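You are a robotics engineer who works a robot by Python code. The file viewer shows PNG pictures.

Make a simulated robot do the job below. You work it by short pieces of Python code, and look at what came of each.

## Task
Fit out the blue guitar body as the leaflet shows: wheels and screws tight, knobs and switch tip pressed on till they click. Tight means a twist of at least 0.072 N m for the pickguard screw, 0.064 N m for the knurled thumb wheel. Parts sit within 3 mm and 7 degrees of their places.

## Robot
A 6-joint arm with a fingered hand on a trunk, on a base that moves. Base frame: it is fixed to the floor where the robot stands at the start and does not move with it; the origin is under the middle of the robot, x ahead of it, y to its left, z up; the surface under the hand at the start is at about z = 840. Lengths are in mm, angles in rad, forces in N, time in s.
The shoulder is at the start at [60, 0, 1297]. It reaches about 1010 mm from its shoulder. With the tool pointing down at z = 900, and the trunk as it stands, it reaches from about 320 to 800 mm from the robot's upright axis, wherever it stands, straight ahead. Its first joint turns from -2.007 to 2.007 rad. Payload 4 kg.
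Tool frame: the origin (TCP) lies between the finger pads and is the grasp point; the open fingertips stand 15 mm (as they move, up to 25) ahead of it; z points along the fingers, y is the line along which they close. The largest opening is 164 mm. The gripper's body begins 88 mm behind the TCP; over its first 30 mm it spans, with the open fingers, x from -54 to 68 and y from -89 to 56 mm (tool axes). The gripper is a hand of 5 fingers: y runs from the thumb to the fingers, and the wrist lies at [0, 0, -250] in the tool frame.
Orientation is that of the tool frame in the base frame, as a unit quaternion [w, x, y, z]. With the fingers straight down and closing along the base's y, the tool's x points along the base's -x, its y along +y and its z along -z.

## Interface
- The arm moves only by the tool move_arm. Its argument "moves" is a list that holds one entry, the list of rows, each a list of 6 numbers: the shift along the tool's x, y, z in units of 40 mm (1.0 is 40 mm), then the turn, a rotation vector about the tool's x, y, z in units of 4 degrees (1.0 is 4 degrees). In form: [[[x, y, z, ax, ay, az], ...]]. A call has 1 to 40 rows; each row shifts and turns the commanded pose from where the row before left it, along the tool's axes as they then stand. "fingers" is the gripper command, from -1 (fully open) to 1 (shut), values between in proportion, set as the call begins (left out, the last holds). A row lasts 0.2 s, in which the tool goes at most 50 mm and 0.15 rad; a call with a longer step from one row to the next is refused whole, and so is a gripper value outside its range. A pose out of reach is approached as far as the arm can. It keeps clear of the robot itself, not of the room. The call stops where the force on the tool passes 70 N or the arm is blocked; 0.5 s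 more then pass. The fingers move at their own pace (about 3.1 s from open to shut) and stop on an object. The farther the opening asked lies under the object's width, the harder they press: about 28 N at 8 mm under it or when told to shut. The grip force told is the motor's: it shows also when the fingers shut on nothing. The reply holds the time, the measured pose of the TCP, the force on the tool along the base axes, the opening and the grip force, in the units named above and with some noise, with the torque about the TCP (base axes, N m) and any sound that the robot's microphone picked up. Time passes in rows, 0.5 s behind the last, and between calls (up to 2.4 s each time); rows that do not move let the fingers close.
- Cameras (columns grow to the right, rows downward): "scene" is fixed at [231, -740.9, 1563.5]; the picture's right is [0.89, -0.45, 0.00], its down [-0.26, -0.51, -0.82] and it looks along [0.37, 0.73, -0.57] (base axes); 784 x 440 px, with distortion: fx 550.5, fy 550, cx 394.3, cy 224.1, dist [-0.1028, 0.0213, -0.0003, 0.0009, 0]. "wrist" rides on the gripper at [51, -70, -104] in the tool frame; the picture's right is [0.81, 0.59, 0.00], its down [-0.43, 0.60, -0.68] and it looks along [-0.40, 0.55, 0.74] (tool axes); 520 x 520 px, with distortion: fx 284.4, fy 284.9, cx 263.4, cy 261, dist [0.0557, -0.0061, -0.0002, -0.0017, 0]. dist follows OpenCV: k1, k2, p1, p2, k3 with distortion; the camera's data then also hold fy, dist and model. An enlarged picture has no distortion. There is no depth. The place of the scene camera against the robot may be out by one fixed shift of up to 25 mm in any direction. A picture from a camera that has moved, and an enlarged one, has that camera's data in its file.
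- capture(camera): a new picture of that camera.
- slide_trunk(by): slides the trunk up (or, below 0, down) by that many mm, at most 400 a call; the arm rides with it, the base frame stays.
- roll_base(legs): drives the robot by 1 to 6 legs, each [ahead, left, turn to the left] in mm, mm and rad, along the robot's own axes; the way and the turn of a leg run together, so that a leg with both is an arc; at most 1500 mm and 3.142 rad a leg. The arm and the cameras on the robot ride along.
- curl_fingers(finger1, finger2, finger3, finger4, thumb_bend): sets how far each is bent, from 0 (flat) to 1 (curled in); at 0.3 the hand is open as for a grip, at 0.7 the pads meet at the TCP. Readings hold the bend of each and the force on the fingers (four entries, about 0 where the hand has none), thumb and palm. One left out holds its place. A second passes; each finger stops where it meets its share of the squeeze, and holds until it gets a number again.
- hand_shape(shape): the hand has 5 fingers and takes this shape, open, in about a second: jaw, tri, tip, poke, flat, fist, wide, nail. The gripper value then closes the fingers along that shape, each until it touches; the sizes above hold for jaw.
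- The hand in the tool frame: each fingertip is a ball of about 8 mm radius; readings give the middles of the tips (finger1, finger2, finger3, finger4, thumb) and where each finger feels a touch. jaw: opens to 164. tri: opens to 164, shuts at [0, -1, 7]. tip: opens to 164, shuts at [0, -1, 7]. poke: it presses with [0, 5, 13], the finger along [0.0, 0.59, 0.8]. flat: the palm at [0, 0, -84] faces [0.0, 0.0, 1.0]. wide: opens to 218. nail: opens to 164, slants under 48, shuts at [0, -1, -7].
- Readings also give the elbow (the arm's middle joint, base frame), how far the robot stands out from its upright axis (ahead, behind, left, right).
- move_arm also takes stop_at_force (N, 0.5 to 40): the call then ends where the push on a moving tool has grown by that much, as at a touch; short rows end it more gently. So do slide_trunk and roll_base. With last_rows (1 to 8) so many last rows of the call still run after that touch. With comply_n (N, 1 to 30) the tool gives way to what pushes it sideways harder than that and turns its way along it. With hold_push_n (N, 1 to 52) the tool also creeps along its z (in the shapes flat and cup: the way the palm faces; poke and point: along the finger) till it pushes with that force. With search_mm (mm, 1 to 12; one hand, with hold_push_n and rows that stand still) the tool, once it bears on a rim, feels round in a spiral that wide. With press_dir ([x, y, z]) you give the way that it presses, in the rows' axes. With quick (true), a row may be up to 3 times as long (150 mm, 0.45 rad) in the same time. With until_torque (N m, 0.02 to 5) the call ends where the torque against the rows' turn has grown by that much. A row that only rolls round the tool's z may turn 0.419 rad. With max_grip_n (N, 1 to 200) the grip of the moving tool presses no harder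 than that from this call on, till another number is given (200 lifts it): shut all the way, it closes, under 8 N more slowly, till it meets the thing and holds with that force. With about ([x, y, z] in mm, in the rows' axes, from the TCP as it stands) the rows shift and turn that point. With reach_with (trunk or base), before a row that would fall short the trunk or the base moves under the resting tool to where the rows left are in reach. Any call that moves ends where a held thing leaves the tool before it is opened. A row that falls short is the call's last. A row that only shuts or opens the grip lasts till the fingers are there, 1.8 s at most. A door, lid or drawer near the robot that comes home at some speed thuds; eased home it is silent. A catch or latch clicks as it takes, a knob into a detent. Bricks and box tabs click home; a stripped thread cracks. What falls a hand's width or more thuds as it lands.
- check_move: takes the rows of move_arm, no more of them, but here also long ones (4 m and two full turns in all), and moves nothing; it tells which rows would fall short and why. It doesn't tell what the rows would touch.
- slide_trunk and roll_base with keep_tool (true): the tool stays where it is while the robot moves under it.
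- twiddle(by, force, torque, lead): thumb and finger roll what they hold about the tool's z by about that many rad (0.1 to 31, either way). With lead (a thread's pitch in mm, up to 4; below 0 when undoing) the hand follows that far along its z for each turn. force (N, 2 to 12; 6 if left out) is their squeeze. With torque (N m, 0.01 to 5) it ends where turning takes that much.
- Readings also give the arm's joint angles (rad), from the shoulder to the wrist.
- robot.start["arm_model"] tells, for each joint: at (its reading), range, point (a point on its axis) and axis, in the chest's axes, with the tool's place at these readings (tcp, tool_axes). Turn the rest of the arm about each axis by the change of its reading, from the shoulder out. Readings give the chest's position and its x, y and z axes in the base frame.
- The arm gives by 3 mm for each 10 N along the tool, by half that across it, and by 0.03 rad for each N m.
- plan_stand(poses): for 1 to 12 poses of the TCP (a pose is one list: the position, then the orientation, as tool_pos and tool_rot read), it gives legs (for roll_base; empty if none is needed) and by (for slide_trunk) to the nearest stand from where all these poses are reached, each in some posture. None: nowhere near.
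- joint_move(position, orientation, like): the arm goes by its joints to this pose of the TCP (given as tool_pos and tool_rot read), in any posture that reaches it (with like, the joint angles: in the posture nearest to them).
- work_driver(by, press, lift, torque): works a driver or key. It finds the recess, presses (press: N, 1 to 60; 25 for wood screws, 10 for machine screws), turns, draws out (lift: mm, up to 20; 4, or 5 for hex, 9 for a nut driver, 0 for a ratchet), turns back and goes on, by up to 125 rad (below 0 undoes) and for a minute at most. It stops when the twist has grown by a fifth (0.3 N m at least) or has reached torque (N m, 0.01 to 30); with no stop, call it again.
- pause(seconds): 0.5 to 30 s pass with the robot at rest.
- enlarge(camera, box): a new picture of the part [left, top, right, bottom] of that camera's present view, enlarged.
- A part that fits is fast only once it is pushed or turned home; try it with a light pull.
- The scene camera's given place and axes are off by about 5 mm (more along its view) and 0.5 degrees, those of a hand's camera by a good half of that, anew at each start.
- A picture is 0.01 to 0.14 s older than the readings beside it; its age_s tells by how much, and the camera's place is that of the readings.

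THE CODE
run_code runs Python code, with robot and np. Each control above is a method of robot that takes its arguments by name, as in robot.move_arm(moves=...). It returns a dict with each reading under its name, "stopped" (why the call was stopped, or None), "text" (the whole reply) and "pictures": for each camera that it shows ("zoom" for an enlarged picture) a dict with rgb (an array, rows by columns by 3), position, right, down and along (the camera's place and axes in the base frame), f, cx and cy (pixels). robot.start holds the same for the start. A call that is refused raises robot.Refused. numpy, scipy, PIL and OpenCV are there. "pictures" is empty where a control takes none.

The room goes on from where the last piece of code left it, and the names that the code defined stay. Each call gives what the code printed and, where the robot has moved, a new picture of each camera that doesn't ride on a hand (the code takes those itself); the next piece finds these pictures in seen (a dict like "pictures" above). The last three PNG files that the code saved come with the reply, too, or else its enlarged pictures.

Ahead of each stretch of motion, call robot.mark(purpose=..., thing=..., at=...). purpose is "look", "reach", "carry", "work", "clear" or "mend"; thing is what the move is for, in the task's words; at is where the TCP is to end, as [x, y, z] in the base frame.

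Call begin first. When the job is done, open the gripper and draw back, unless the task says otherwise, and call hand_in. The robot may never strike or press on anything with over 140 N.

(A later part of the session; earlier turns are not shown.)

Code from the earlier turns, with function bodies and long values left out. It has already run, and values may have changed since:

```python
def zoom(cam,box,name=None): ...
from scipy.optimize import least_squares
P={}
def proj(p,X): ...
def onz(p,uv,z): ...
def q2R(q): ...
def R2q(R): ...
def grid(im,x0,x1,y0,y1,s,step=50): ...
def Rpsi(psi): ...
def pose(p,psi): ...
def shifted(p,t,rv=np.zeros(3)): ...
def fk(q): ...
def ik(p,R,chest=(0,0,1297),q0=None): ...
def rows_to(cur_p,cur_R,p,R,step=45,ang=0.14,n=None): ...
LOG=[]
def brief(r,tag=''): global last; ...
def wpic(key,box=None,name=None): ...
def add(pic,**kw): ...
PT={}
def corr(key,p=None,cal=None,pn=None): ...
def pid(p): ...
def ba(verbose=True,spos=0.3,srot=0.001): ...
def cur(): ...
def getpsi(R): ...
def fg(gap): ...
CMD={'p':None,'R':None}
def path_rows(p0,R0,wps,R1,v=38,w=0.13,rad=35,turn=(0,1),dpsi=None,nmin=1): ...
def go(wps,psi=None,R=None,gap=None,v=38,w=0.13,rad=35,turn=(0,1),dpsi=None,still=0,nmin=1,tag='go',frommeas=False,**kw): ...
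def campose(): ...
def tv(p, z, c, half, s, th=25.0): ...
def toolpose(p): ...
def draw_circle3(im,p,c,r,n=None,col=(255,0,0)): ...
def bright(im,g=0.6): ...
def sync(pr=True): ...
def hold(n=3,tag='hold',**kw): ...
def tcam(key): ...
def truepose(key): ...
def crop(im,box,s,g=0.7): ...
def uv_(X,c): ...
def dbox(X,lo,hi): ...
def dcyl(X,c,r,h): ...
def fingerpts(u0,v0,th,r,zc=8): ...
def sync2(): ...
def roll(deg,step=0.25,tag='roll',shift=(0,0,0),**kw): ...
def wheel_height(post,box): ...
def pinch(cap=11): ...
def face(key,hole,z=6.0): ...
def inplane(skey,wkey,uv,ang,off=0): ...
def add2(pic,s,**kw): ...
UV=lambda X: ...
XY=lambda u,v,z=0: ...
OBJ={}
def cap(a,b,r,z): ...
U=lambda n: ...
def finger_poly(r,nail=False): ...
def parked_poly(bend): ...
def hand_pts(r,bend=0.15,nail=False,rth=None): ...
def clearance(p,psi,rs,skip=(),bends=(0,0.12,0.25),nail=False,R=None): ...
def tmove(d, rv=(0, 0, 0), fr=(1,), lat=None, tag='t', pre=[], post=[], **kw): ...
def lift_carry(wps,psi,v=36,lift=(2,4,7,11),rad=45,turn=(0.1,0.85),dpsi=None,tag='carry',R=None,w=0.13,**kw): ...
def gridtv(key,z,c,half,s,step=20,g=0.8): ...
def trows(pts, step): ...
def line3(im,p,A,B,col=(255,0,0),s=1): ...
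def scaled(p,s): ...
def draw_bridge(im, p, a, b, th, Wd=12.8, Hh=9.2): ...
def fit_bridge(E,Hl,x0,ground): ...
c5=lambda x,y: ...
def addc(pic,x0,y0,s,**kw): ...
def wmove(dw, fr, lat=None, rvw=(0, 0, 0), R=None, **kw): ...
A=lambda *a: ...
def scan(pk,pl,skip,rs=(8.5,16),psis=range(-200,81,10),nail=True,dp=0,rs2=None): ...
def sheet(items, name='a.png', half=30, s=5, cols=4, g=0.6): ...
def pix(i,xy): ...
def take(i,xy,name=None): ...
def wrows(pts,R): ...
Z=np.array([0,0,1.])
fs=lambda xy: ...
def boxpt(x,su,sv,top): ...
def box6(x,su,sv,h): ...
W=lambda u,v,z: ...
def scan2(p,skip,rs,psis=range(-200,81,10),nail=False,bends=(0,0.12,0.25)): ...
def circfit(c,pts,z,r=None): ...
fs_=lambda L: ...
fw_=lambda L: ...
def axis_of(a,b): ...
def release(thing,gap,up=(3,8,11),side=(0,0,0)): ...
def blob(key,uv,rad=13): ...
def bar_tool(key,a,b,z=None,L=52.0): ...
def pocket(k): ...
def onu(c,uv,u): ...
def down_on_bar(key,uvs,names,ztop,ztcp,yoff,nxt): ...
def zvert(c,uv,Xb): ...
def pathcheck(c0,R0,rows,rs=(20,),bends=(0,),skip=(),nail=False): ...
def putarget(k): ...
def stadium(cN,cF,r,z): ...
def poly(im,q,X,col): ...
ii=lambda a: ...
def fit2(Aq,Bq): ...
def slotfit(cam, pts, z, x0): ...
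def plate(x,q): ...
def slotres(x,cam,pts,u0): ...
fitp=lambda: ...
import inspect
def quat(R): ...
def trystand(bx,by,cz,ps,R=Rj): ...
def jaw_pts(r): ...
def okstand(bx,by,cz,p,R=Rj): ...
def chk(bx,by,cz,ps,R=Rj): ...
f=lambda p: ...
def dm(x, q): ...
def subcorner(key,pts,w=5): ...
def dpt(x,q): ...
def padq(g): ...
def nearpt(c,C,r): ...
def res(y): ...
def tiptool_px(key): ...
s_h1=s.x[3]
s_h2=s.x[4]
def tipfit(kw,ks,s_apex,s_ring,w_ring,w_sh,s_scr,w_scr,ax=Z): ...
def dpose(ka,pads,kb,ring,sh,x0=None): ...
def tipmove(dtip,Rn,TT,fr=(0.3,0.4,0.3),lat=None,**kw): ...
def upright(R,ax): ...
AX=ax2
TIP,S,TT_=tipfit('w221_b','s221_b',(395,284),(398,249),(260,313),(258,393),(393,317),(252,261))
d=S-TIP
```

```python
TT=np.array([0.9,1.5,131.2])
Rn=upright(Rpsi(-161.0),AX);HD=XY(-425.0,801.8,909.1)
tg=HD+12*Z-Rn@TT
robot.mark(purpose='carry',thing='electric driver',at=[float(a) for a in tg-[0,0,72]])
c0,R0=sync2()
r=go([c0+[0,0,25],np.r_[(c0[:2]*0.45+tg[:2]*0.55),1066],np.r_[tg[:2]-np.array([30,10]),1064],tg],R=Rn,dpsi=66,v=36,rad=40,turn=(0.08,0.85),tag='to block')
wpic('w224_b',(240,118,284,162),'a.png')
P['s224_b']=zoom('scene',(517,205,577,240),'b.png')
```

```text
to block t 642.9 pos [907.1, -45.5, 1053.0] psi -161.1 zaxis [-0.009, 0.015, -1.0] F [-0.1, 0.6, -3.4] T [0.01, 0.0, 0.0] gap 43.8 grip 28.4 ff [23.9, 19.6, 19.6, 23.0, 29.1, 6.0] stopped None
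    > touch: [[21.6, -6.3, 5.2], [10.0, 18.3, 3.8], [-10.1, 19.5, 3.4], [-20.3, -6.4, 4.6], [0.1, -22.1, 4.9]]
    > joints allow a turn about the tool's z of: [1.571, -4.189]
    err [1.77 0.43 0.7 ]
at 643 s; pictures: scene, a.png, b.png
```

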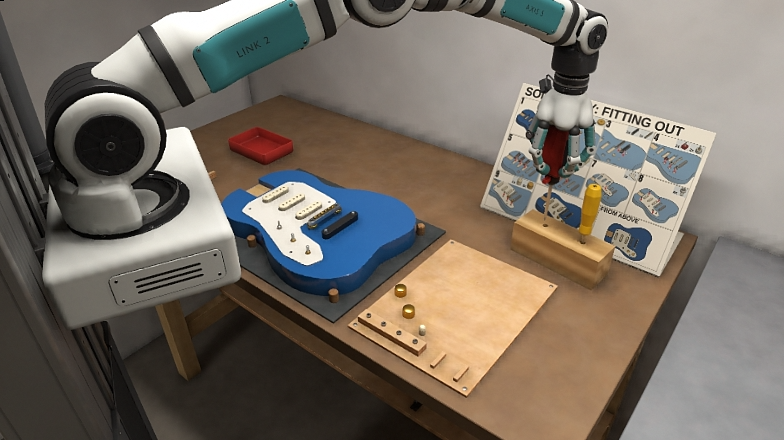

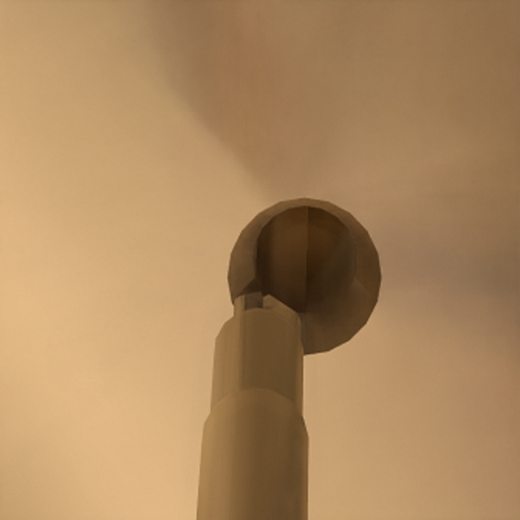

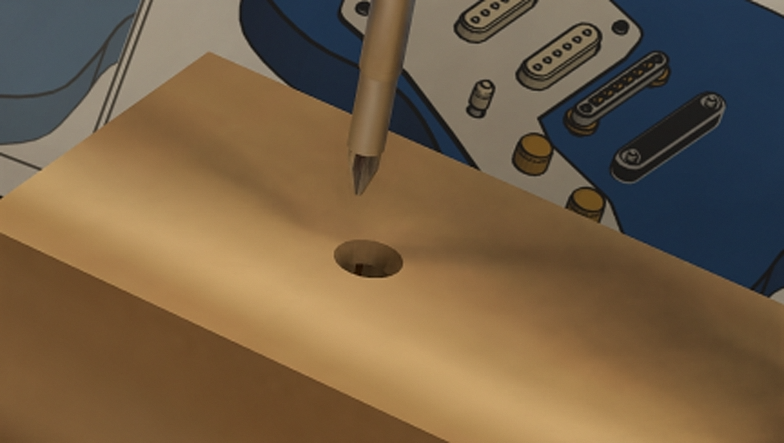

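```python
def tipfit(kw,ks,s_apex,s_ring,w_ring,w_sh,s_scr,w_scr,S0,sz=0.3,ax=Z):
    cw,cs=corr(kw),corr(ks)
    def res(y):
        T,S,sh=y[:3],y[3:6],y[6:9];c2=shifted(cw,sh,np.zeros(3))
        o=[proj(cs,T)-s_apex,proj(cs,nearpt(cs,T+s_h1*ax,3.0))-s_ring,proj(c2,nearpt(c2,T+s_h1*ax,3.0))-w_ring,proj(c2,nearpt(c2,T+s_h2*ax,3.5))-w_sh,proj(cs,S)-s_scr,proj(c2,S)-w_scr]
        return np.r_[np.concatenate(o),sh/1.0,(S[2]-S0[2])/sz]
    s=least_squares(res,np.r_[S0+[0,0,10],S0,0,0,0]);tp,tR=truepose(kw);tp=tp+s.x[6:9]
    print('tip',UV(s.x[:3]),'aim',UV(s.x[3:6]),'aim-tip',UV(s.x[3:6]-s.x[:3]),'tip in tool',tR.T@(s.x[:3]-tp),'res',np.abs(s.fun).max(),'shift',s.x[6:9]);return s.x[:3],s.x[3:6],tR.T@(s.x[:3]-tp)
TIP,HD,_=tipfit('w224_b','s224_b',(359,195),(365,156),(260,308),(257,388),(368.5,258.5),(304.5,276),HD,1.0)
print(np.degrees(UV(truepose('w224_b')[1]@AX)))
```

```text
tip [-422.6   801.43  919.66] aim [-426.09  802.06  908.56] aim-tip [ -3.49   0.63 -11.1 ] tip in tool [  0.94   1.32 131.43] res 1.0999452165469847 shift [ 0.27 -0.52  0.19]
[  0.04  -0.32 -57.29]
at 643 s; pictures: none, as the robot has not moved
```

```python
d=W(-3.1,0.5,-76.5)
robot.mark(purpose='carry',thing='electric driver',at=[float(a) for a in cur()[0]+d])
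r=wmove(d,fr=np.array([2,4,5,5,10,15,15,12,4,2,1.5,1])/76.5,lat=(0.6,0.4),stop_at_force=5,tag='insert')
wpic('w225_a',(160,160,350,350),'a.png')
P['s225']=zoom('scene',(510,150,590,240),'b.png')
```

```text
insert t 646.8 pos [906.6, -47.3, 977.0] psi -161.1 zaxis [-0.007, 0.015, -1.0] F [1.6, -0.2, 0.6] T [-0.02, -0.01, -0.05] gap 43.8 grip 28.3 ff [24.6, 19.5, 19.7, 23.2, 29.6, 6.8] stopped None
    > touch: [[21.2, -6.3, 4.6], [10.8, 19.2, 4.2], [-9.2, 18.8, 4.2], [-20.2, -5.1, 5.1], [-0.4, -22.7, 4.5]]
    > joints allow a turn about the tool's z of: [1.571, -4.189]
at 647 s; pictures: scene, a.png, b.png
```

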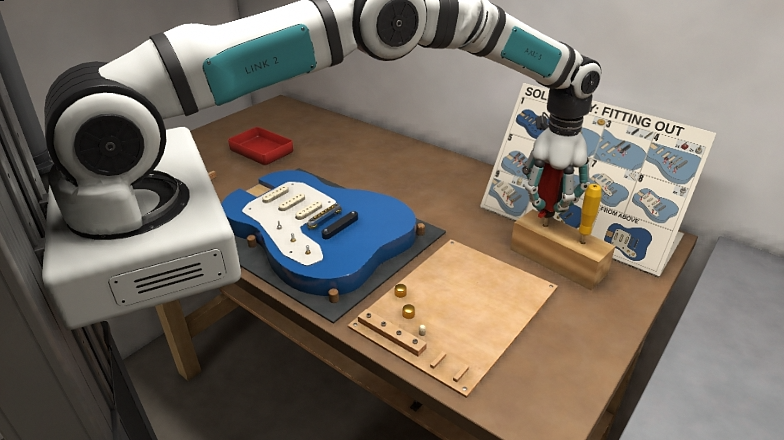

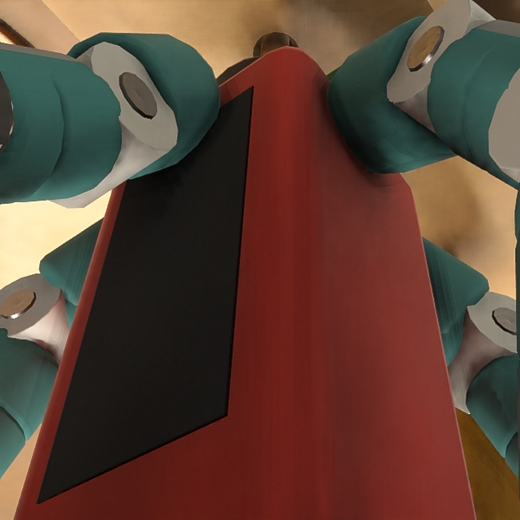

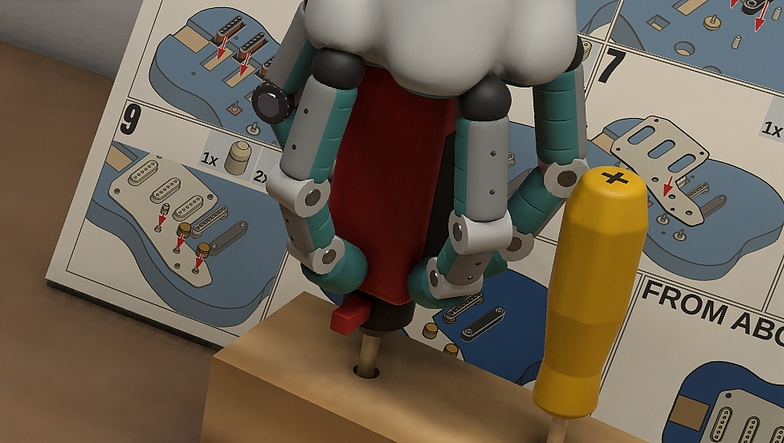

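```python
for i,(tag,r) in enumerate(LOG):
    if r.get('shape')=='nail' or (i<45):
        print(i,tag,r['t'],r.get('shape'),np.round(UV(np.array(r['tool_pos'])),1).tolist(),'F',r['wrist_force'][2],'gap',r['finger_gap'],r['finger_force'],r['finger forces'],[r['fingertips'][j] for j in(1,2,4)],r['touch'][4] if r.get('touch') else None,(r['stopped'] or '')[:25],r.get('turned',r.get('rolled','')))
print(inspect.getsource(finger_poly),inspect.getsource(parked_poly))
```

```text
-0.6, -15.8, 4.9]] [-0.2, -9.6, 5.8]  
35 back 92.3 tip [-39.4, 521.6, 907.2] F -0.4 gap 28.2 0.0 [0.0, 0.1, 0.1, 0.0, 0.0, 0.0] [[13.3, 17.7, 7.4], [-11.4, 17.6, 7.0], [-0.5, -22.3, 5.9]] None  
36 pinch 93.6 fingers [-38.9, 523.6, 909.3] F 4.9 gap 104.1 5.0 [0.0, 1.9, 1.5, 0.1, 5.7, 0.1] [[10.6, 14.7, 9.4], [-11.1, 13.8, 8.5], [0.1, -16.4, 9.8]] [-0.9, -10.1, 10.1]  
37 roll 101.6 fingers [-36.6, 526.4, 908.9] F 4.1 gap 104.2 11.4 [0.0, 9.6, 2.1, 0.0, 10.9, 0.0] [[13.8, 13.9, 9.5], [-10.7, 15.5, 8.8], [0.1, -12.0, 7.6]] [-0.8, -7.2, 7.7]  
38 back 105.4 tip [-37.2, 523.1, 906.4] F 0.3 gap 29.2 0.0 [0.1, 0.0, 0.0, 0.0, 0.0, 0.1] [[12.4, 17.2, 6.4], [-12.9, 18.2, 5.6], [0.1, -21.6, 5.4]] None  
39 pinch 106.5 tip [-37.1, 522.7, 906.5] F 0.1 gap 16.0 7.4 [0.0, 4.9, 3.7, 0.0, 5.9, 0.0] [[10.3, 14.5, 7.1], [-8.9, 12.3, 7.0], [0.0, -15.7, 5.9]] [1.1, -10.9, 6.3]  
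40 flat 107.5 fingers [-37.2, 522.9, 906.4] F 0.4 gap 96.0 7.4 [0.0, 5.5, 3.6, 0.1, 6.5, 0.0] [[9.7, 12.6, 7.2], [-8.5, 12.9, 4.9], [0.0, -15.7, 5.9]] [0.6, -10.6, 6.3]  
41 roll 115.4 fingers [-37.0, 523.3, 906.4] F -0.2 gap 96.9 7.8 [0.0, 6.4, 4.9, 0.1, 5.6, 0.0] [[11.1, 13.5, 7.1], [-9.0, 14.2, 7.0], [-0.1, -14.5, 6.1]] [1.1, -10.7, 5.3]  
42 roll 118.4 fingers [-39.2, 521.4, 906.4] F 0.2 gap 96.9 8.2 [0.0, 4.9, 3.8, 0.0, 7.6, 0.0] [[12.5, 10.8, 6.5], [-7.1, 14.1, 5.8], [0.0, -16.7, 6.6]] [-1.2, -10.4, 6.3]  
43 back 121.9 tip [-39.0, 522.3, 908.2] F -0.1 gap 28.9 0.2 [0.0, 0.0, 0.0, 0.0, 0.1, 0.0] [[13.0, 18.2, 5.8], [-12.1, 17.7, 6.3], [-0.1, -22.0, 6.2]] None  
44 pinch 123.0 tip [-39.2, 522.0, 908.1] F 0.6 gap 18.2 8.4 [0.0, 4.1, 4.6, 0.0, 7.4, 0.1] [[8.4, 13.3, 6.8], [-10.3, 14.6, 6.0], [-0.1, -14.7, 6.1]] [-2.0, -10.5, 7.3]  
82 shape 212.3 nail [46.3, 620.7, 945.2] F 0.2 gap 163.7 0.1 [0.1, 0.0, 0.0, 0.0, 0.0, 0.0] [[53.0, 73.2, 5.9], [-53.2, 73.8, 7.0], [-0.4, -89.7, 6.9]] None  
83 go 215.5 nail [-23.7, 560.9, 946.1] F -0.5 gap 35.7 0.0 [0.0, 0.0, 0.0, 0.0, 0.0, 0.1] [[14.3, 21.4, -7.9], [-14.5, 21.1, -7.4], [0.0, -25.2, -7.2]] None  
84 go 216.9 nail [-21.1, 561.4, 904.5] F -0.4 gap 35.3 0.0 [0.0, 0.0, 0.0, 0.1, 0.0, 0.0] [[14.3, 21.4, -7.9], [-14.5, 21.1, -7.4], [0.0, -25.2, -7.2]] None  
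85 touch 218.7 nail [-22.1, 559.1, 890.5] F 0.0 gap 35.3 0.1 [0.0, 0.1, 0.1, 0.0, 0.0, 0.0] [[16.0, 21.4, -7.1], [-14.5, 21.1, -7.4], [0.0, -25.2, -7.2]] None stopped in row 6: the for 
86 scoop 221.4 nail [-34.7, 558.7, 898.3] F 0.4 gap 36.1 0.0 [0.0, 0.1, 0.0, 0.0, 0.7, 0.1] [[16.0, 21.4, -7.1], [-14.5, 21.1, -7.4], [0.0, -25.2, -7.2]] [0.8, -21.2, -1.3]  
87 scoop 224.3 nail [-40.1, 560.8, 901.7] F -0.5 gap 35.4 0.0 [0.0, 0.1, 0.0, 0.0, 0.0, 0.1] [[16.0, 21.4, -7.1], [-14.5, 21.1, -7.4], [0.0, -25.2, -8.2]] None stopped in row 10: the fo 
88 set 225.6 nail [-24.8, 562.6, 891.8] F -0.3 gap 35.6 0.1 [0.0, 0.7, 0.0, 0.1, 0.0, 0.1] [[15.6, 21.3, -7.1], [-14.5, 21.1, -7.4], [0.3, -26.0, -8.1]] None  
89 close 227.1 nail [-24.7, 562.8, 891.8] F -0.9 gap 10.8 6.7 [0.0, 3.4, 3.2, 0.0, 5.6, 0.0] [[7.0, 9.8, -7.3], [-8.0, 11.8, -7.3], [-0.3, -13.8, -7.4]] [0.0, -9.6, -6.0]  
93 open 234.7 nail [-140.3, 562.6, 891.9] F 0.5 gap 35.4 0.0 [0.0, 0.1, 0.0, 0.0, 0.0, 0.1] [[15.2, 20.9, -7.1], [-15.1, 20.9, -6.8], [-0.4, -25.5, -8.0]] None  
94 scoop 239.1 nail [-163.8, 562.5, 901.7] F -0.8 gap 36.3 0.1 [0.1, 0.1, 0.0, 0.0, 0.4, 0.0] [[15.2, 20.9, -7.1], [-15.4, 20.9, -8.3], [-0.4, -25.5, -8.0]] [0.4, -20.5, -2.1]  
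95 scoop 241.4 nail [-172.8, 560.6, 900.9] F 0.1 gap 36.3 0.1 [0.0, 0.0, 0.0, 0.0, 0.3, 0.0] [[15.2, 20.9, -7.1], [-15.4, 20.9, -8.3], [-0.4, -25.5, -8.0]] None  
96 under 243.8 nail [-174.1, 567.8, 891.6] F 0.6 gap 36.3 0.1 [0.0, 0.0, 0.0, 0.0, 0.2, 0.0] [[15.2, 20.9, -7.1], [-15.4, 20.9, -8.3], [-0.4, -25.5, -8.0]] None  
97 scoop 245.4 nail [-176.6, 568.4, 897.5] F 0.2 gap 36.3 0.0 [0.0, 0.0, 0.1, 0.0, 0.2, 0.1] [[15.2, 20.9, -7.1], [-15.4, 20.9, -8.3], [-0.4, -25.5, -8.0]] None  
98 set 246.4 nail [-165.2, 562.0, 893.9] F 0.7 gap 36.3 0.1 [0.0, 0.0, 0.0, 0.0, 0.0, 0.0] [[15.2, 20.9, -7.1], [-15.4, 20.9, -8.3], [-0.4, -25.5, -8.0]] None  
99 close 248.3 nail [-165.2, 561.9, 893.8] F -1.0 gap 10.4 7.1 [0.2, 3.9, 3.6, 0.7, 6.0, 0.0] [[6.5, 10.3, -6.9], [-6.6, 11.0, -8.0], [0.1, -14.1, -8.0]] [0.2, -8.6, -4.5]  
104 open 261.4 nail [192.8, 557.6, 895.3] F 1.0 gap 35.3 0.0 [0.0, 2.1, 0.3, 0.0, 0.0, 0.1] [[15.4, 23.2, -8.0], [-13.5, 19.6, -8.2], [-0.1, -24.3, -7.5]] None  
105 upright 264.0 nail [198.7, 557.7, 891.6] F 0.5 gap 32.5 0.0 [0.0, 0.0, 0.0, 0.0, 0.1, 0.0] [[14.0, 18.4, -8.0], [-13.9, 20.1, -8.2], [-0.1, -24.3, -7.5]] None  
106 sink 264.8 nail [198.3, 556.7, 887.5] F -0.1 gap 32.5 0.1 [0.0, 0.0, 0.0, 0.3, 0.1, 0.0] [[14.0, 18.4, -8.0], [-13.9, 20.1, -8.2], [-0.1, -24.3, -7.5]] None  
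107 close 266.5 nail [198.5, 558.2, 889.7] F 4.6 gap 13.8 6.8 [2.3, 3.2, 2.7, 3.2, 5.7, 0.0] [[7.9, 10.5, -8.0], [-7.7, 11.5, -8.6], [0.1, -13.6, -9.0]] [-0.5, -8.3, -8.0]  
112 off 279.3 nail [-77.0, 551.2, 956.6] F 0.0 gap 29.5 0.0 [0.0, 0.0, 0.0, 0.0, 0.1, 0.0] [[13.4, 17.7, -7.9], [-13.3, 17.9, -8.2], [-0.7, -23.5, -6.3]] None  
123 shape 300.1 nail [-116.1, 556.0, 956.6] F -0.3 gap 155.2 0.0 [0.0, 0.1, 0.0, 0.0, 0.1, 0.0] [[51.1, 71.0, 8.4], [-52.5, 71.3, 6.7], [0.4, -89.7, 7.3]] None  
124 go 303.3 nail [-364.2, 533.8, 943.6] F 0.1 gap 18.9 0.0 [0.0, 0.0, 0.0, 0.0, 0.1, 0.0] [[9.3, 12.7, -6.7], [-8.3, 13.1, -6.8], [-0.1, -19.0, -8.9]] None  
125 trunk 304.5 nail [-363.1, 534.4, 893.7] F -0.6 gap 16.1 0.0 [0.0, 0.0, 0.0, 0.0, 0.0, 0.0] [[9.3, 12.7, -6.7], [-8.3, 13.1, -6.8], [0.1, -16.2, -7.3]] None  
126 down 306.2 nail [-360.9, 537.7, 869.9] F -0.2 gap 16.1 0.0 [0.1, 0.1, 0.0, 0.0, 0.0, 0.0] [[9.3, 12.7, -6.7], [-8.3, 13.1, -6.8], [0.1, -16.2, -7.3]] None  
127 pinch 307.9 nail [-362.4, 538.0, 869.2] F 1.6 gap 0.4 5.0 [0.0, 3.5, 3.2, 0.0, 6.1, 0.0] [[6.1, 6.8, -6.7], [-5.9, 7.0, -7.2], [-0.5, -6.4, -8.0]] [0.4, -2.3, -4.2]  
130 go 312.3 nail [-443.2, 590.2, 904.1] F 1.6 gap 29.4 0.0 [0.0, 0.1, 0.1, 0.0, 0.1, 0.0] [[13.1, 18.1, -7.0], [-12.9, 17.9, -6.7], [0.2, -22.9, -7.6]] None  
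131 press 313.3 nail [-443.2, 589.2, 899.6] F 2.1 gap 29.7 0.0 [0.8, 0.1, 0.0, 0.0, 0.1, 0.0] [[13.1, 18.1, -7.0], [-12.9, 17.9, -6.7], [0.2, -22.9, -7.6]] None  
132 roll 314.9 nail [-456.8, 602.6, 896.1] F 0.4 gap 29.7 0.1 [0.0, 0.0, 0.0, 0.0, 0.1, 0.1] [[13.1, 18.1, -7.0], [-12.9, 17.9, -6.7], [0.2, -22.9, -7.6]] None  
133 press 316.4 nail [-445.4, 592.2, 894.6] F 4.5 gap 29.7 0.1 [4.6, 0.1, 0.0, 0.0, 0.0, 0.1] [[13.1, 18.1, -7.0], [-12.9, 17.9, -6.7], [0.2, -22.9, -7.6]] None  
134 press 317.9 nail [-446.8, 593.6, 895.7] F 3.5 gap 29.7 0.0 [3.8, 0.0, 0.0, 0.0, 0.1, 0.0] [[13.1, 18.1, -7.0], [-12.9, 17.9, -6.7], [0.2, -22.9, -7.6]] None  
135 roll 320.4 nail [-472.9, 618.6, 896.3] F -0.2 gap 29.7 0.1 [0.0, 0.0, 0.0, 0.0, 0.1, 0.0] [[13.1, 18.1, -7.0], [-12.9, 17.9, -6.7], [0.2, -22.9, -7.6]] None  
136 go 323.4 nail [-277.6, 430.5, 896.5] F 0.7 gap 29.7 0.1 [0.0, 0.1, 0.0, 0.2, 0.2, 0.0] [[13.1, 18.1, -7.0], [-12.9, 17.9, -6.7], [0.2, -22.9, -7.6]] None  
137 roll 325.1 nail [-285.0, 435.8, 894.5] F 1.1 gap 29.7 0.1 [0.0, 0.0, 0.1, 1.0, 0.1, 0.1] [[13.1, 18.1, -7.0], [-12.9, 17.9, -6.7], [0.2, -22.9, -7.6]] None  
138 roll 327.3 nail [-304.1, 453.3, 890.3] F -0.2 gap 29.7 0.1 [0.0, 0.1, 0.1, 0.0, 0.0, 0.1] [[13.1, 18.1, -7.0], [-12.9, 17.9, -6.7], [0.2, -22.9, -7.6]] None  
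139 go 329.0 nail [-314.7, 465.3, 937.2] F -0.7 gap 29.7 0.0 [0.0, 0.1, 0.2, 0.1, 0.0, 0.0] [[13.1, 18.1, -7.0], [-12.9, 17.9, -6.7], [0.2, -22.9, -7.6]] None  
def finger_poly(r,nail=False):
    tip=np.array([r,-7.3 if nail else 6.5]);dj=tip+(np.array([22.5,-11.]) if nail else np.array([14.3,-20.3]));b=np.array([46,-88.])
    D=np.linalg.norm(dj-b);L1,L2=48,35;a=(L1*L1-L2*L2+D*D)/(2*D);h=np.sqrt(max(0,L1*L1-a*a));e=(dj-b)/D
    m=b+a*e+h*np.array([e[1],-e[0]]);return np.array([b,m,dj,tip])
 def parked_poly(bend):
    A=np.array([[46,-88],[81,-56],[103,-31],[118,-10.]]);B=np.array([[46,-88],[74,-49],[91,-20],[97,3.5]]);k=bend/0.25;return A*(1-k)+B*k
at 647 s; pictures: none, as the robot has not moved
```

```python
for i,(tag,r) in enumerate(LOG[:35]):
    print(i,tag,r['t'],r.get('shape'),np.round(UV(np.array(r['tool_pos'])),1).tolist(),'F',r['wrist_force'][2],'gap',r['finger_gap'],r['finger_force'],r['finger forces'],[r['fingertips'][j] for j in(1,4)],r['touch'][4] if r.get('touch') else None,(r['stopped'] or '')[:25])
    if 'twid' in tag or 'roll' in r['text'].split('chest axes')[-1]: print('     ',r['text'].split('chest axes')[-1][60:400])
```

```text
0 roll 1.6 jaw [-456.0, 403.8, 1173.5] F -1.0 gap 164.0 0.0 [0.0, 0.0, 0.0, 0.1, 0.1, 0.0] [[53.0, 72.6, 6.5], [-0.1, -90.5, 6.7]] None 
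1 trunk 3.4 jaw [-456.9, 403.7, 1073.5] F -0.7 gap 164.0 0.1 [0.0, 0.1, 0.0, 0.0, 0.1, 0.0] [[53.0, 72.6, 6.5], [-0.1, -90.5, 6.7]] None 
2 shape 4.2 nail [-456.9, 403.8, 1073.0] F 0.4 gap 164.0 0.0 [0.1, 0.1, 0.0, 0.0, 0.0, 0.0] [[53.0, 72.6, 6.5], [-0.1, -90.5, 6.7]] None 
3 go 7.5 nail [-474.9, 427.4, 898.5] F -0.6 gap 38.4 0.0 [0.0, 0.1, 0.1, 0.0, 0.0, 0.0] [[16.0, 21.7, -7.7], [0.4, -26.7, -7.2]] None 
4 go 10.0 nail [-474.2, 432.1, 849.4] F 0.5 gap 33.8 0.0 [0.1, 0.0, 0.0, 0.0, 0.1, 0.0] [[15.3, 20.8, -6.1], [0.0, -25.0, -7.0]] None 
5 hold 11.5 nail [-474.3, 432.1, 849.6] F 0.0 gap 17.2 5.6 [0.1, 3.9, 2.4, 0.6, 5.2, 0.0] [[9.7, 14.2, -6.9], [-0.3, -15.5, -7.7]] [1.1, -11.6, -7.8] 
6 carry 16.7 nail [-40.1, 596.9, 975.7] F 0.0 gap 16.9 5.9 [0.1, 5.2, 1.0, 0.0, 6.0, 0.0] [[9.7, 14.2, -6.9], [-0.7, -16.0, -7.8]] [1.6, -11.0, -8.4] 
7 go 18.2 nail [-40.6, 597.5, 911.6] F -0.6 gap 16.7 5.7 [0.1, 4.6, 1.2, 0.0, 5.5, 0.2] [[9.7, 14.2, -6.9], [0.1, -16.5, -7.3]] [2.4, -10.8, -7.1] 
8 go 21.0 nail [-41.9, 597.1, 896.6] F 0.0 gap 16.7 5.5 [0.0, 4.7, 1.3, 0.2, 5.8, 0.0] [[10.4, 12.4, -6.8], [0.1, -16.5, -7.3]] [2.5, -12.6, -7.3] 
9 go 22.7 nail [-41.0, 597.4, 895.2] F 1.2 gap 17.1 7.7 [1.6, 5.2, 2.0, 1.4, 7.3, 0.1] [[11.4, 12.5, -6.7], [1.0, -16.6, -8.2]] [2.0, -11.6, -7.9] stopped in row 6: the for
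10 hold 23.8 nail [-40.9, 597.9, 895.1] F 0.6 gap 28.0 0.1 [0.5, 0.1, 0.1, 0.3, 0.0, 0.0] [[14.8, 18.4, -6.9], [0.6, -21.7, -6.6]] None 
11 curl 25.1 fingers [-41.1, 597.8, 894.7] F -0.1 gap 96.7 0.0 [0.1, 0.0, 0.0, 0.0, 0.0, 0.0] [[14.8, 18.4, -6.9], [0.1, -20.8, -6.3]] None 
12 centre 25.6 nail [-41.1, 595.5, 893.8] F 0.5 gap 25.7 0.0 [0.0, 0.0, 0.0, 0.0, 0.0, 0.0] [[11.3, 16.6, -7.2], [0.3, -20.0, -8.4]] None 
13 twiddle 39.5 nail [-40.5, 594.9, 898.7] F 0.7 gap 25.6 0.1 [2.0, 0.0, 0.1, 0.1, 0.0, 0.0] [[12.2, 18.2, -6.7], [0.3, -20.5, -8.1]] None the twist at the wrist ro
       0.0017, 1.0]]
fingers rolled: 0.314
strokes: 2
stopped: the twist at the wrist rose to the torque asked for
14 go 43.5 nail [-411.3, 434.8, 879.2] F 0.6 gap 27.0 0.1 [0.0, 0.1, 0.1, 0.0, 0.1, 0.0] [[13.0, 18.0, -6.8], [0.3, -20.5, -8.1]] None 
15 go 44.8 nail [-410.8, 434.2, 866.5] F 0.3 gap 46.1 0.1 [0.1, 0.0, 0.1, 0.0, 0.0, 0.1] [[18.0, 23.9, -7.1], [0.1, -29.6, -7.6]] None 
16 go 47.7 nail [-410.8, 433.3, 847.2] F 1.7 gap 40.3 8.1 [1.3, 0.1, 0.0, 0.0, 0.0, 0.1] [[15.8, 21.0, -8.8], [0.0, -26.8, -8.3]] None stopped in row 12: the fo
17 hold 48.8 nail [-410.4, 433.3, 847.6] F 2.7 gap 14.6 0.0 [0.0, 0.0, 4.0, 0.1, 4.6, 0.1] [[9.1, 11.6, -6.8], [0.0, -16.2, -5.4]] [-3.7, -11.7, -0.3] 
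18 centre 51.0 nail [-415.8, 432.8, 846.6] F 1.4 gap 27.0 0.1 [0.0, 0.0, 0.7, 0.0, 0.5, 0.1] [[13.6, 18.0, -8.1], [0.1, -21.6, -6.7]] [0.4, -21.3, 0.2] 
19 hold 51.7 nail [-415.3, 434.8, 847.6] F 2.6 gap 15.5 2.9 [0.0, 1.8, 2.4, 0.0, 2.4, 0.0] [[9.9, 13.4, -7.5], [0.4, -15.7, -7.2]] [-1.0, -11.6, -3.8] 
20 lift 53.4 nail [-415.1, 434.8, 871.7] F 0.1 gap 15.6 5.3 [0.0, 1.7, 2.9, 0.0, 4.5, 0.0] [[9.0, 13.8, -8.4], [0.4, -15.7, -7.2]] [-1.6, -10.7, -0.5] 
21 go 58.1 nail [-39.9, 520.8, 921.8] F 0.6 gap 16.3 6.3 [0.1, 1.9, 3.7, 0.0, 5.6, 0.1] [[10.2, 13.0, -8.1], [-0.5, -15.7, -7.6]] [-2.1, -10.8, -0.9] 
22 go 60.2 nail [-38.7, 523.7, 913.6] F -0.8 gap 15.6 4.4 [0.1, 0.6, 2.8, 0.0, 3.8, 0.1] [[9.3, 12.5, -7.3], [1.2, -15.1, -8.1]] [-1.9, -9.9, -1.3] stopped in row 8: the for
23 down 62.0 nail [-39.7, 524.1, 905.7] F 0.1 gap 16.0 4.8 [0.1, 1.2, 2.5, 0.0, 3.4, 0.0] [[9.3, 13.1, -9.1], [0.3, -15.7, -7.3]] [-1.8, -11.2, -0.4] 
24 release 64.1 nail [-38.8, 523.4, 916.3] F -0.2 gap 29.5 0.1 [0.0, 0.1, 0.1, 0.1, 0.0, 0.0] [[13.1, 18.3, -7.9], [0.4, -23.3, -6.9]] None 
25 curl 65.4 fingers [-38.7, 523.3, 915.8] F -1.2 gap 99.0 0.1 [0.0, 0.1, 0.0, 0.0, 0.0, 0.1] [[9.3, 13.2, -3.8], [0.0, -17.5, -2.8]] None 
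26 up 66.5 fingers [-39.0, 522.9, 931.0] F 0.7 gap 99.0 0.0 [0.1, 0.0, 0.1, 0.1, 0.1, 0.1] [[12.2, 16.8, 1.3], [-0.2, -18.3, -2.3]] None 
27 shape 67.4 tip [-39.0, 522.7, 931.0] F 0.5 gap 155.5 0.0 [0.0, 0.0, 0.0, 0.0, 0.1, 0.1] [[51.7, 71.5, 7.2], [-0.2, -89.3, 6.9]] None 
28 hold 70.7 tip [-39.0, 522.7, 931.0] F 0.1 gap 33.7 0.1 [0.0, 0.0, 0.0, 0.1, 0.1, 0.1] [[13.1, 19.1, 6.2], [0.2, -25.2, 7.1]] None 
29 down 72.2 tip [-38.5, 524.7, 906.4] F -0.4 gap 30.0 0.1 [0.0, 0.1, 0.0, 0.0, 0.0, 0.1] [[13.6, 18.4, 6.4], [0.3, -23.7, 7.0]] None 
30 hold 73.7 tip [-39.1, 524.3, 908.6] F -1.0 gap 15.9 10.2 [0.0, 5.5, 5.8, 0.0, 10.8, 0.0] [[9.0, 12.5, 6.6], [0.0, -17.3, 6.9]] [-1.0, -12.0, 7.1] 
31 curl 74.6 fingers [-39.2, 524.4, 908.6] F 0.4 gap 93.9 11.0 [0.0, 5.4, 5.6, 0.1, 10.9, 0.0] [[9.5, 12.7, 6.7], [0.0, -17.3, 6.9]] [-0.9, -12.3, 7.5] 
32 roll 77.7 fingers [-38.9, 523.1, 906.8] F -1.0 gap 94.0 10.7 [0.0, 6.7, 5.7, 0.0, 8.6, 0.1] [[10.8, 12.7, 7.3], [0.1, -15.4, 6.0]] [-0.4, -10.1, 6.2] 
33 back 82.1 tip [-38.9, 521.5, 906.9] F -0.9 gap 29.0 0.0 [0.1, 0.0, 0.1, 0.0, 0.0, 0.1] [[12.9, 16.8, 6.0], [-0.6, -21.6, 6.2]] None 
34 roll 87.9 tip [-39.3, 521.1, 906.6] F -0.3 gap 18.4 10.8 [0.1, 7.1, 5.4, 0.0, 7.7, 0.0] [[10.2, 12.9, 6.8], [-0.6, -15.8, 4.9]] [-0.2, -9.6, 5.8]
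at 647 s; pictures: none, as the robot has not moved
```

```python
for k,v in OBJ.items(): print(k,[(np.round(a).tolist(),np.round(b).tolist(),r_,round(float(z),1)) for a,b,r_,z in v][:3],len(v))
```

```text
bridge [([-38.0, 522.0], [-38.0, 596.0], 6.5, 911.0)] 1
tail [([-82.0, 519.0], [-82.0, 600.0], 9.3, 903.0)] 1
switch [([13.0, 477.0], [13.0, 477.0], 4.5, 897.0), ([13.0, 477.0], [13.0, 477.0], 2, 908.7)] 2
tip [([-371.0, 456.0], [-371.0, 456.0], 5.5, 862.0)] 1
knobA [([-278.0, 514.0], [-278.0, 514.0], 10.5, 863.0)] 1
knobB [([-324.0, 478.0], [-324.0, 478.0], 10.5, 863.0)] 1
block [([-270.0, 420.0], [-390.0, 420.0], 13, 858.6), ([-280.0, 420.0], [-280.0, 420.0], 4.5, 863.3), ([-314.0, 419.0], [-314.0, 419.0], 4.5, 863.3)] 5
bars [([-430.0, 403.0], [-430.0, 431.0], 5, 853.0), ([-475.0, 403.0], [-475.0, 431.0], 5, 853.0)] 2
posts [([-38.0, 523.0], [-38.0, 523.0], 2.5, 912.0), ([-38.0, 597.0], [-38.0, 597.0], 2.5, 912.0), ([-38.0, 523.0], [-38.0, 523.0], 11, 899.4)] 4
studs [([-82.0, 519.0], [-82.0, 519.0], 4, 906.5), ([-82.0, 600.0], [-82.0, 600.0], 4, 906.5)] 2
body [([-87.0, 695.0], [-122.0, 692.0], 30, 888.8), ([-122.0, 692.0], [-152.0, 675.0], 30, 888.8), ([-152.0, 675.0], [-171.0, 650.0], 30, 888.8)] 29
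potA [([-42.0, 466.0], [-42.0, 466.0], 4, 907.5)] 1
potB [([-95.0, 456.0], [-95.0, 456.0], 4, 907.5)] 1
puA [([10.0, 533.0], [10.0, 585.0], 10, 901.6)] 1
dblock [([-375.0, 778.0], [-555.0, 758.0], 5, 909.1), ([-376.0, 788.0], [-556.0, 768.0], 5, 909.1), ([-377.0, 798.0], [-557.0, 778.0], 5, 909.1)] 5
red [([-426.0, 801.0], [-426.0, 801.0], 30, 1060.0)] 1
yellow [([-511.0, 792.0], [-511.0, 792.0], 17, 1030.0)] 1
puB [([64.0, 533.0], [64.0, 585.0], 10, 901.6)] 1
puC [([118.0, 533.0], [118.0, 585.0], 10, 901.0)] 1
at 647 s; pictures: none, as the robot has not moved
```

```python
OBJ['block']=[(np.array([-270.,420]),np.array([-390.,420]),13,858.6)]
for i in range(1,5): OBJ['sc%d'%i]=[(U('sc%d'%i)[:2],U('sc%d'%i)[:2],4.5,863.3)]
OBJ['plate']=[(np.array([u,500.]),np.array([u,600.]),30,891.3) for u in(20,70,110)]+[(np.array([-90.,455]),np.array([110.,500]),30,891.3)]
for n in('potA','potB'): OBJ[n]=[(OBJ[n][0][0],OBJ[n][0][0],3.2,907.7),(OBJ[n][0][0],OBJ[n][0][0],4.3,895.5)]
for i in range(1,5):
    print('sc',i);scan2(np.r_[PT['sc%d'%i][:2],860.0],('block','sc%d'%i),(10,17),psis=range(-240,61,15),nail=True,bends=(0,0.12))
for n in('NR','FR','FL','NL'):
  for z in(899,):
    print(n,z,'az',np.degrees(np.arctan2(PT['t_'+n][1]+96,PT['t_'+n][0]-180)).round());scan2(np.r_[PT['t_'+n][:2],z],(),(10,15),psis=range(-210,121,15),nail=True,bends=(0,0.12))
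```

```text
sc 1
[(-240, 'body', -10.5), (-225, 'body', -8.2), (-210, 'sc2', 2.8), (-195, 'sc2', 0.4), (-180, 'knobA', 1.1), (-165, 'knobA', -0.6), (-150, 'sc2', 6.8), (-135, 'body', -3.0), (-120, 'body', -10.5), (-105, 'body', -10.5), (-90, 'body', -10.5), (-75, 'body', 2.2), (-60, 'block', 4.4), (-45, 'sc4', -5.4), (-30, 'tip', -0.7), (-15, 'tip', 7.5), (0, 'sc2', 4.7), (15, 'sc2', 1.0), (30, 'sc2', 0.6), (45, 'knobA', -4.2), (60, 'sc2', 8.7)]
sc 2
[(-240, 'body', -2.3), (-225, 'sc3', 8.2), (-210, 'sc3', 3.0), (-195, 'sc3', 0.5), (-180, 'sc3', 1.2), (-165, 'sc1', 1.0), (-150, 'knobA', -7.5), (-135, 'sc3', 2.2), (-120, 'sc3', 0.4), (-105, 'body', -5.6), (-90, 'body', 2.3), (-75, 'sc3', 11.8), (-60, 'bars', 5.7), (-45, 'bars', 3.1), (-30, 'sc1', 2.8), (-15, 'sc1', 0.4), (0, 'sc1', 1.3), (15, 'sc3', 1.1), (30, 'sc3', 0.5), (45, 'sc1', 2.1), (60, 'knobA', -7.5)]
sc 3
[(-240, 'knobB', 12.7), (-225, 'sc4', 8.0), (-210, 'sc4', 2.9), (-195, 'sc4', 0.3), (-180, 'sc4', 1.0), (-165, 'sc2', 1.1), (-150, 'sc2', 0.5), (-135, 'knobA', -7.5), (-120, 'sc4', 0.2), (-105, 'sc4', 1.6), (-90, 'sc4', 5.9), (-75, 'tip', 5.8), (-60, 'tip', 4.4), (-45, 'tip', 6.6), (-30, 'sc2', 3.0), (-15, 'sc2', 0.5), (0, 'sc2', 1.2), (15, 'sc4', 1.0), (30, 'sc4', 0.4), (45, 'sc2', 2.2), (60, 'sc2', 0.4)]
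sc 4
[(-240, 'tip', 3.2), (-225, 'sc1', -5.4), (-210, 'tip', 4.7), (-195, 'tip', 9.7), (-180, 'sc3', 4.7), (-165, 'sc3', 1.0), (-150, 'sc3', 0.4), (-135, 'sc3', 3.0), (-120, 'knobA', 7.8), (-105, 'tip', 5.2), (-90, 'block', -3.1), (-75, 'block', -2.7), (-60, 'bars', 5.6), (-45, 'bars', 5.9), (-30, 'sc3', 2.9), (-15, 'sc3', 0.3), (0, 'sc3', 1.0), (15, 'sc3', 4.9), (30, 'sc3', 6.9), (45, 'sc3', 2.1), (60, 'sc3', 0.2)]
NR 899 az 42.0
[(-210, 'potA', -1.6), (-195, 'potA', -0.4), (-180, 'tail', -8.0), (-165, 'bridge', -2.9), (-150, 'bridge', -2.7), (-135, 'puA', -2.7), (-120, 'plate', 3.2), (-105, 'potB', 1.8), (-90, 'potB', -2.8), (-75, 'potB', -2.1), (-60, 'potA', -1.9), (-45, 'potA', 1.6), (-30, 'body', 5.7), (-15, 'potA', 5.7), (0, 'potA', -0.5), (15, 'potA', -1.6), (30, 'tail', -8.0), (45, 'potB', -0.6), (60, 'bridge', -8.8), (75, 'potB', -0.3), (90, 'plate', 3.2), (105, 'plate', 3.2), (120, 'plate', 3.2)]
FR 899 az 44.0
[(-210, 'puC', -5.9), (-195, 'puA', 0.6), (-180, 'puB', -4.5), (-165, 'puB', -1.4), (-150, 'bridge', -3.6), (-135, 'bridge', -3.6), (-120, 'posts', -2.9), (-105, 'posts', -2.5), (-90, 'tail', -8.0), (-75, 'tail', -7.7), (-60, 'puC', -2.5), (-45, 'puA', 1.8), (-30, 'puB', -7.1), (-15, 'bridge', -1.7), (0, 'bridge', -4.1), (15, 'bridge', -1.9), (30, 'bridge', -8.8), (45, 'tail', -0.9), (60, 'tail', -8.0), (75, 'tail', -3.7), (90, 'puA', 0.1), (105, 'puA', 2.0), (120, 'puA', -0.6)]
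FL 899 az 55.0
[(-210, 'puC', 0.9), (-195, 'puC', 0.1), (-180, 'puC', 0.7), (-165, 'puC', 3.1), (-150, 'body', 5.9), (-135, 'plate', 3.2), (-120, 'plate', 3.2), (-105, 'puB', -7.1), (-90, 'puB', -2.3), (-75, 'puA', -0.1), (-60, 'puA', -3.8), (-45, 'puC', 0.1), (-30, 'puC', 1.4), (-15, 'puC', 4.6), (0, 'plate', 3.2), (15, 'plate', 3.2), (30, 'plate', 3.2), (45, 'puB', -7.1), (60, 'plate', 3.2), (75, 'puA', -1.1), (90, 'puC', 0.1), (105, 'puC', 0.4), (120, 'puC', 2.5)]
NL 899 az 63.0
[(-210, 'puB', -7.1), (-195, 'puB', 0.4), (-180, 'puC', -5.3), (-165, 'puC', 3.1), (-150, 'body', 5.7), (-135, 'body', 5.7), (-120, 'body', 5.7), (-105, 'puC', 4.9), (-90, 'puC', 6.5), (-75, 'body', 5.9), (-60, 'plate', 3.2), (-45, 'switch', 2.0), (-30, 'puA', -0.3), (-15, 'puA', -0.2), (0, 'puB', -3.1), (15, 'puB', -7.1), (30, 'puC', 2.9), (45, 'puC', -5.1), (60, 'body', 6.1), (75, 'plate', 3.8), (90, 'switch', -5.0), (105, 'plate', 3.2), (120, 'puA', -4.0)]
at 647 s; pictures: none, as the robot has not moved
```

```python
scan2(np.r_[PT['sc4'][:2],860.0],('block','sc4'),(10,17),psis=range(-135,-100,5),nail=True,bends=(0,0.12))
scan2(np.r_[PT['t_NR'][:2],899.0],(),(10,15),psis=range(-135,-100,5),nail=True,bends=(0,0.06))
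c0,R0=sync2();GRIPD2=(c0.copy(),R0.copy())
up=XY(-412,725,1104)
robot.mark(purpose='clear',thing='electric driver',at=[float(a) for a in up])
rows=[[0.]*6]*2+path_rows(c0,R0,[c0+[0,0,125],up],Rpsi(-152),v=34,rad=18,turn=(0.65,1))
r=brief(robot.move_arm(moves=[rows],fingers=fg(78)),'off');CMD['p'],CMD['R']=up,Rpsi(-152)
P['s226']=zoom('scene',(510,150,590,240),'b.png')
tg=np.r_[PT['sc4'][:2],878.]
robot.mark(purpose='reach',thing='pickguard screw',at=[float(a) for a in tg-[0,0,18]])
r=brief(robot.hand_shape(shape='nail'),'shape')
r=go([np.r_[tg[:2]+np.array([25,10]),945],tg],psi=-120,gap=19,v=30,rad=50,turn=(0,0.8),tag='over screw');print(r['fingertips'])
wpic('w226',name='a.png');wpic('w226_a',(200,170,330,300),'c.png')
```

```text
[(-135, 'sc3', 3.0), (-130, 'sc3', 4.6), (-125, 'knobA', 5.4), (-120, 'knobA', 7.8), (-115, 'tip', 8.6), (-110, 'tip', 6.8), (-105, 'tip', 5.2)]
[(-135, 'puA', -3.8), (-130, 'puA', -2.0), (-125, 'puA', 5.4), (-120, 'plate', 6.5), (-115, 'potB', 6.3), (-110, 'potB', 4.0), (-105, 'potB', 1.8)]
off t 651.0 pos [830.7, -68.7, 1103.4] psi -152.1 zaxis [0.002, 0.0, -1.0] F [1.0, -0.1, -0.7] T [0.02, -0.05, -0.04] gap 77.2 grip 0.1 ff [0.0, 0.1, 0.0, 0.0, 0.0, 0.0] stopped None
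    > joints allow a turn about the tool's z of: [1.745, -4.014]
shape t 651.9 pos [830.6, -68.7, 1103.6] psi -152.1 zaxis [0.0, 0.0, -1.0] F [-1.0, 0.1, -0.2] T [-0.01, 0.01, 0.01] gap 158.1 grip 0.0 ff [0.1, 0.0, 0.0, 0.0, 0.1, 0.1] stopped None
over screw t 656.1 pos [542.3, -169.5, 876.6] psi -120.0 zaxis [0.002, 0.001, -1.0] F [0.6, -0.3, 0.2] T [0.0, -0.02, -0.02] gap 18.6 grip 0.1 ff [0.0, 0.1, 0.0, 0.0, 0.0, 0.0] stopped None
    > joints allow a turn about the tool's z of: [2.618, -3.316]
    err [ 0.28 -2.39 -1.4 ]
[[112.1, -37.0, -11.0], [10.0, 14.0, -7.3], [-9.5, 13.6, -7.2], [-112.8, -37.6, -10.7], [0.3, -16.4, -7.0]]
at 656 s; pictures: scene, b.png, a.png, c.png
```

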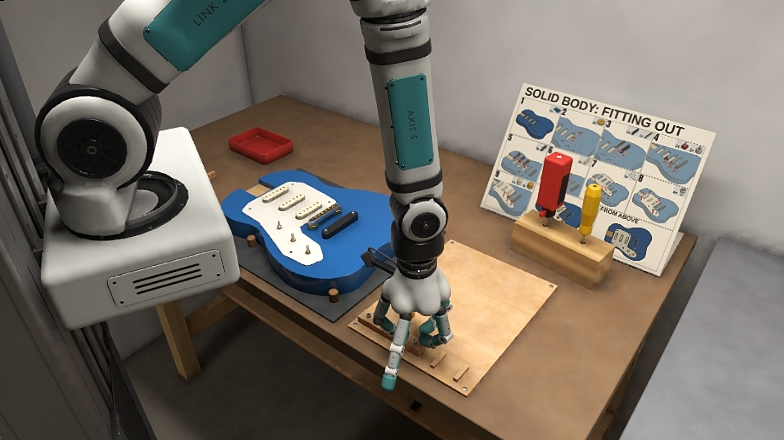

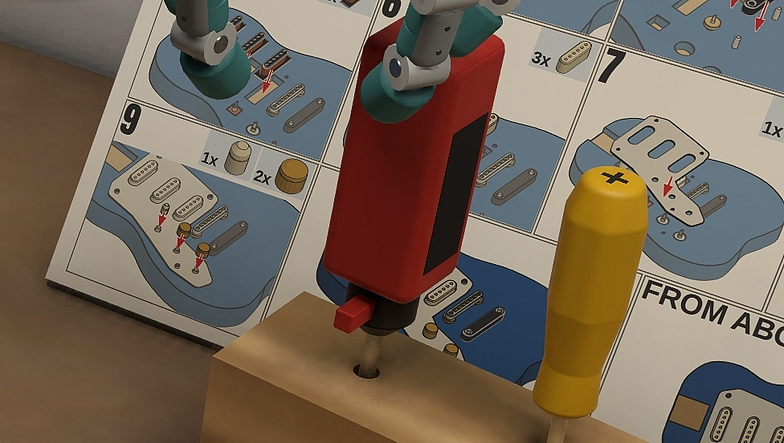

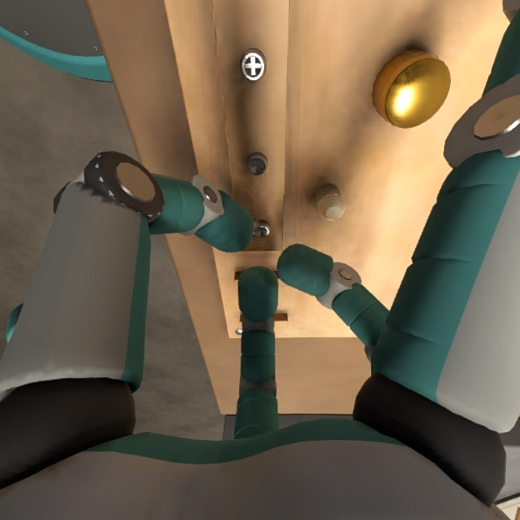

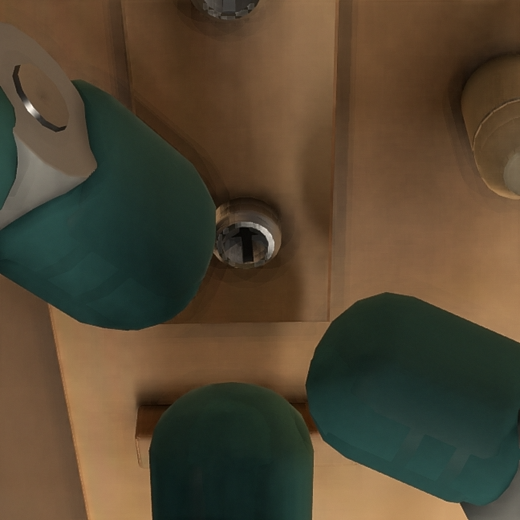

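```python
wpic('w226_b',(190,45,330,255),'a.png')
def locate(obs,verbose=True):
    # obs: (key,pixel,point); finds the true TCP by shifting the camera
    k0=obs[0][0];tp,tR=truepose(k0)
    def res(x): return np.r_[np.concatenate([(proj(shifted(corr(k),x,np.zeros(3)),X)-np.array(uv,float))*284.4/P[k]['f']/0.4 for k,uv,X in obs]),x/1.2]
    s=least_squares(res,np.zeros(3))
    if verbose: print('true TCP',UV(tp+s.x),'shift',s.x,'res',np.round(np.abs(s.fun[:-3]).max()*0.4,2))
    return tp+s.x,tR
PT['sc4']=XY(-381.2,420.9,863.2)
for i in(1,2,3): PT['sc%d'%i][2]=863.2
sheet([('w226_b','sc4'),('w226_b','sc3'),('w226_b','sc2')],'b.png',half=40,s=4,g=0.6)
```

```text
0 w226_b sc4 cross at [161, 163]
1 w226_b sc3 cross at [483, 160]
2 w226_b sc2 cross at [803, 161]
at 656 s; pictures: a.png, b.png
```

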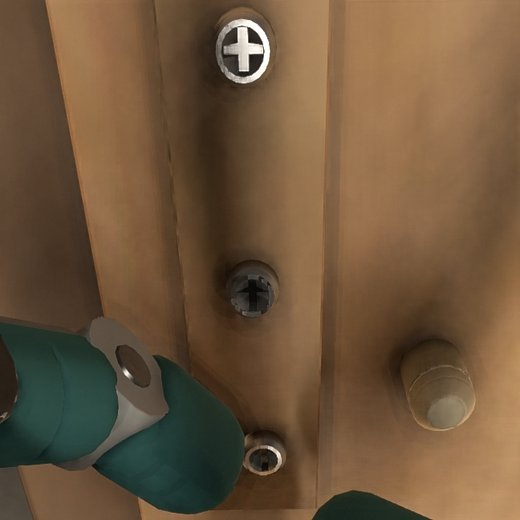

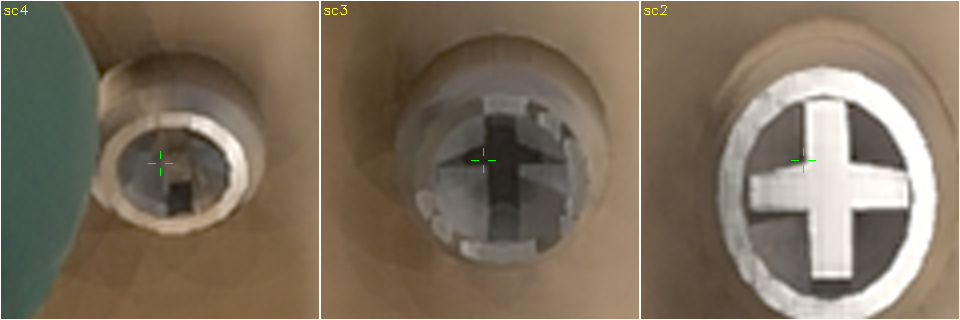

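```python
tp,tR=locate([('w226_b',pix(0,(174,173)),PT['sc4']),('w226_b',pix(1,(501,180)),PT['sc3']),('w226_b',(243,51.5),PT['sc2'])])
h=onz(tcam('w226_b'),pix(0,(174,173)),tp[2]-863.2);print('head in tool',h,'reading',UV(cur()[0]))
```

```text
true TCP [-381.78  418.5   874.91] shift [-1.14  0.77  0.71] res 0.25
head in tool [ 2.21  0.76 11.71] reading [-383.54  419.19  876.6 ]
at 656 s; pictures: none, as the robot has not moved
```

```python
r=tmove((2.0,1.1,17.0),fr=np.array([3,4,3.5,2,1.5,1,1,1])/17,lat=(0.6,0.4),stop_at_force=2.2,tag='nails down')
wpic('w227_b',(190,45,330,255),'a.png');wpic('w227_a',(215,205,305,295),'b.png')
P['s227']=zoom('scene',(385,315,445,350),'c.png')
```

```text
nails down t 658.2 pos [544.2, -168.0, 861.1] psi -120.0 zaxis [0.002, 0.001, -1.0] F [-0.6, -0.3, 1.4] T [-0.01, 0.01, 0.01] gap 18.7 grip 0.2 ff [0.0, 0.2, 0.7, 0.0, 1.1, 0.1] stopped stopped in row 8: the force on the tool changed by as much as was asked; the commanded pose now lies on the row's line, as far along as the tool got
    > touch: [-, -, [-7.9, 12.1, -0.1], -, [-0.1, -17.2, -0.5]]
    > joints allow a turn about the tool's z of: [2.793, -3.316]
    > stopped in row 8: the force on the tool changed by as much as was asked; the commanded pose now lies on the row's line, as far along as the tool got
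at 658 s; pictures: scene, a.png, b.png, c.png
```

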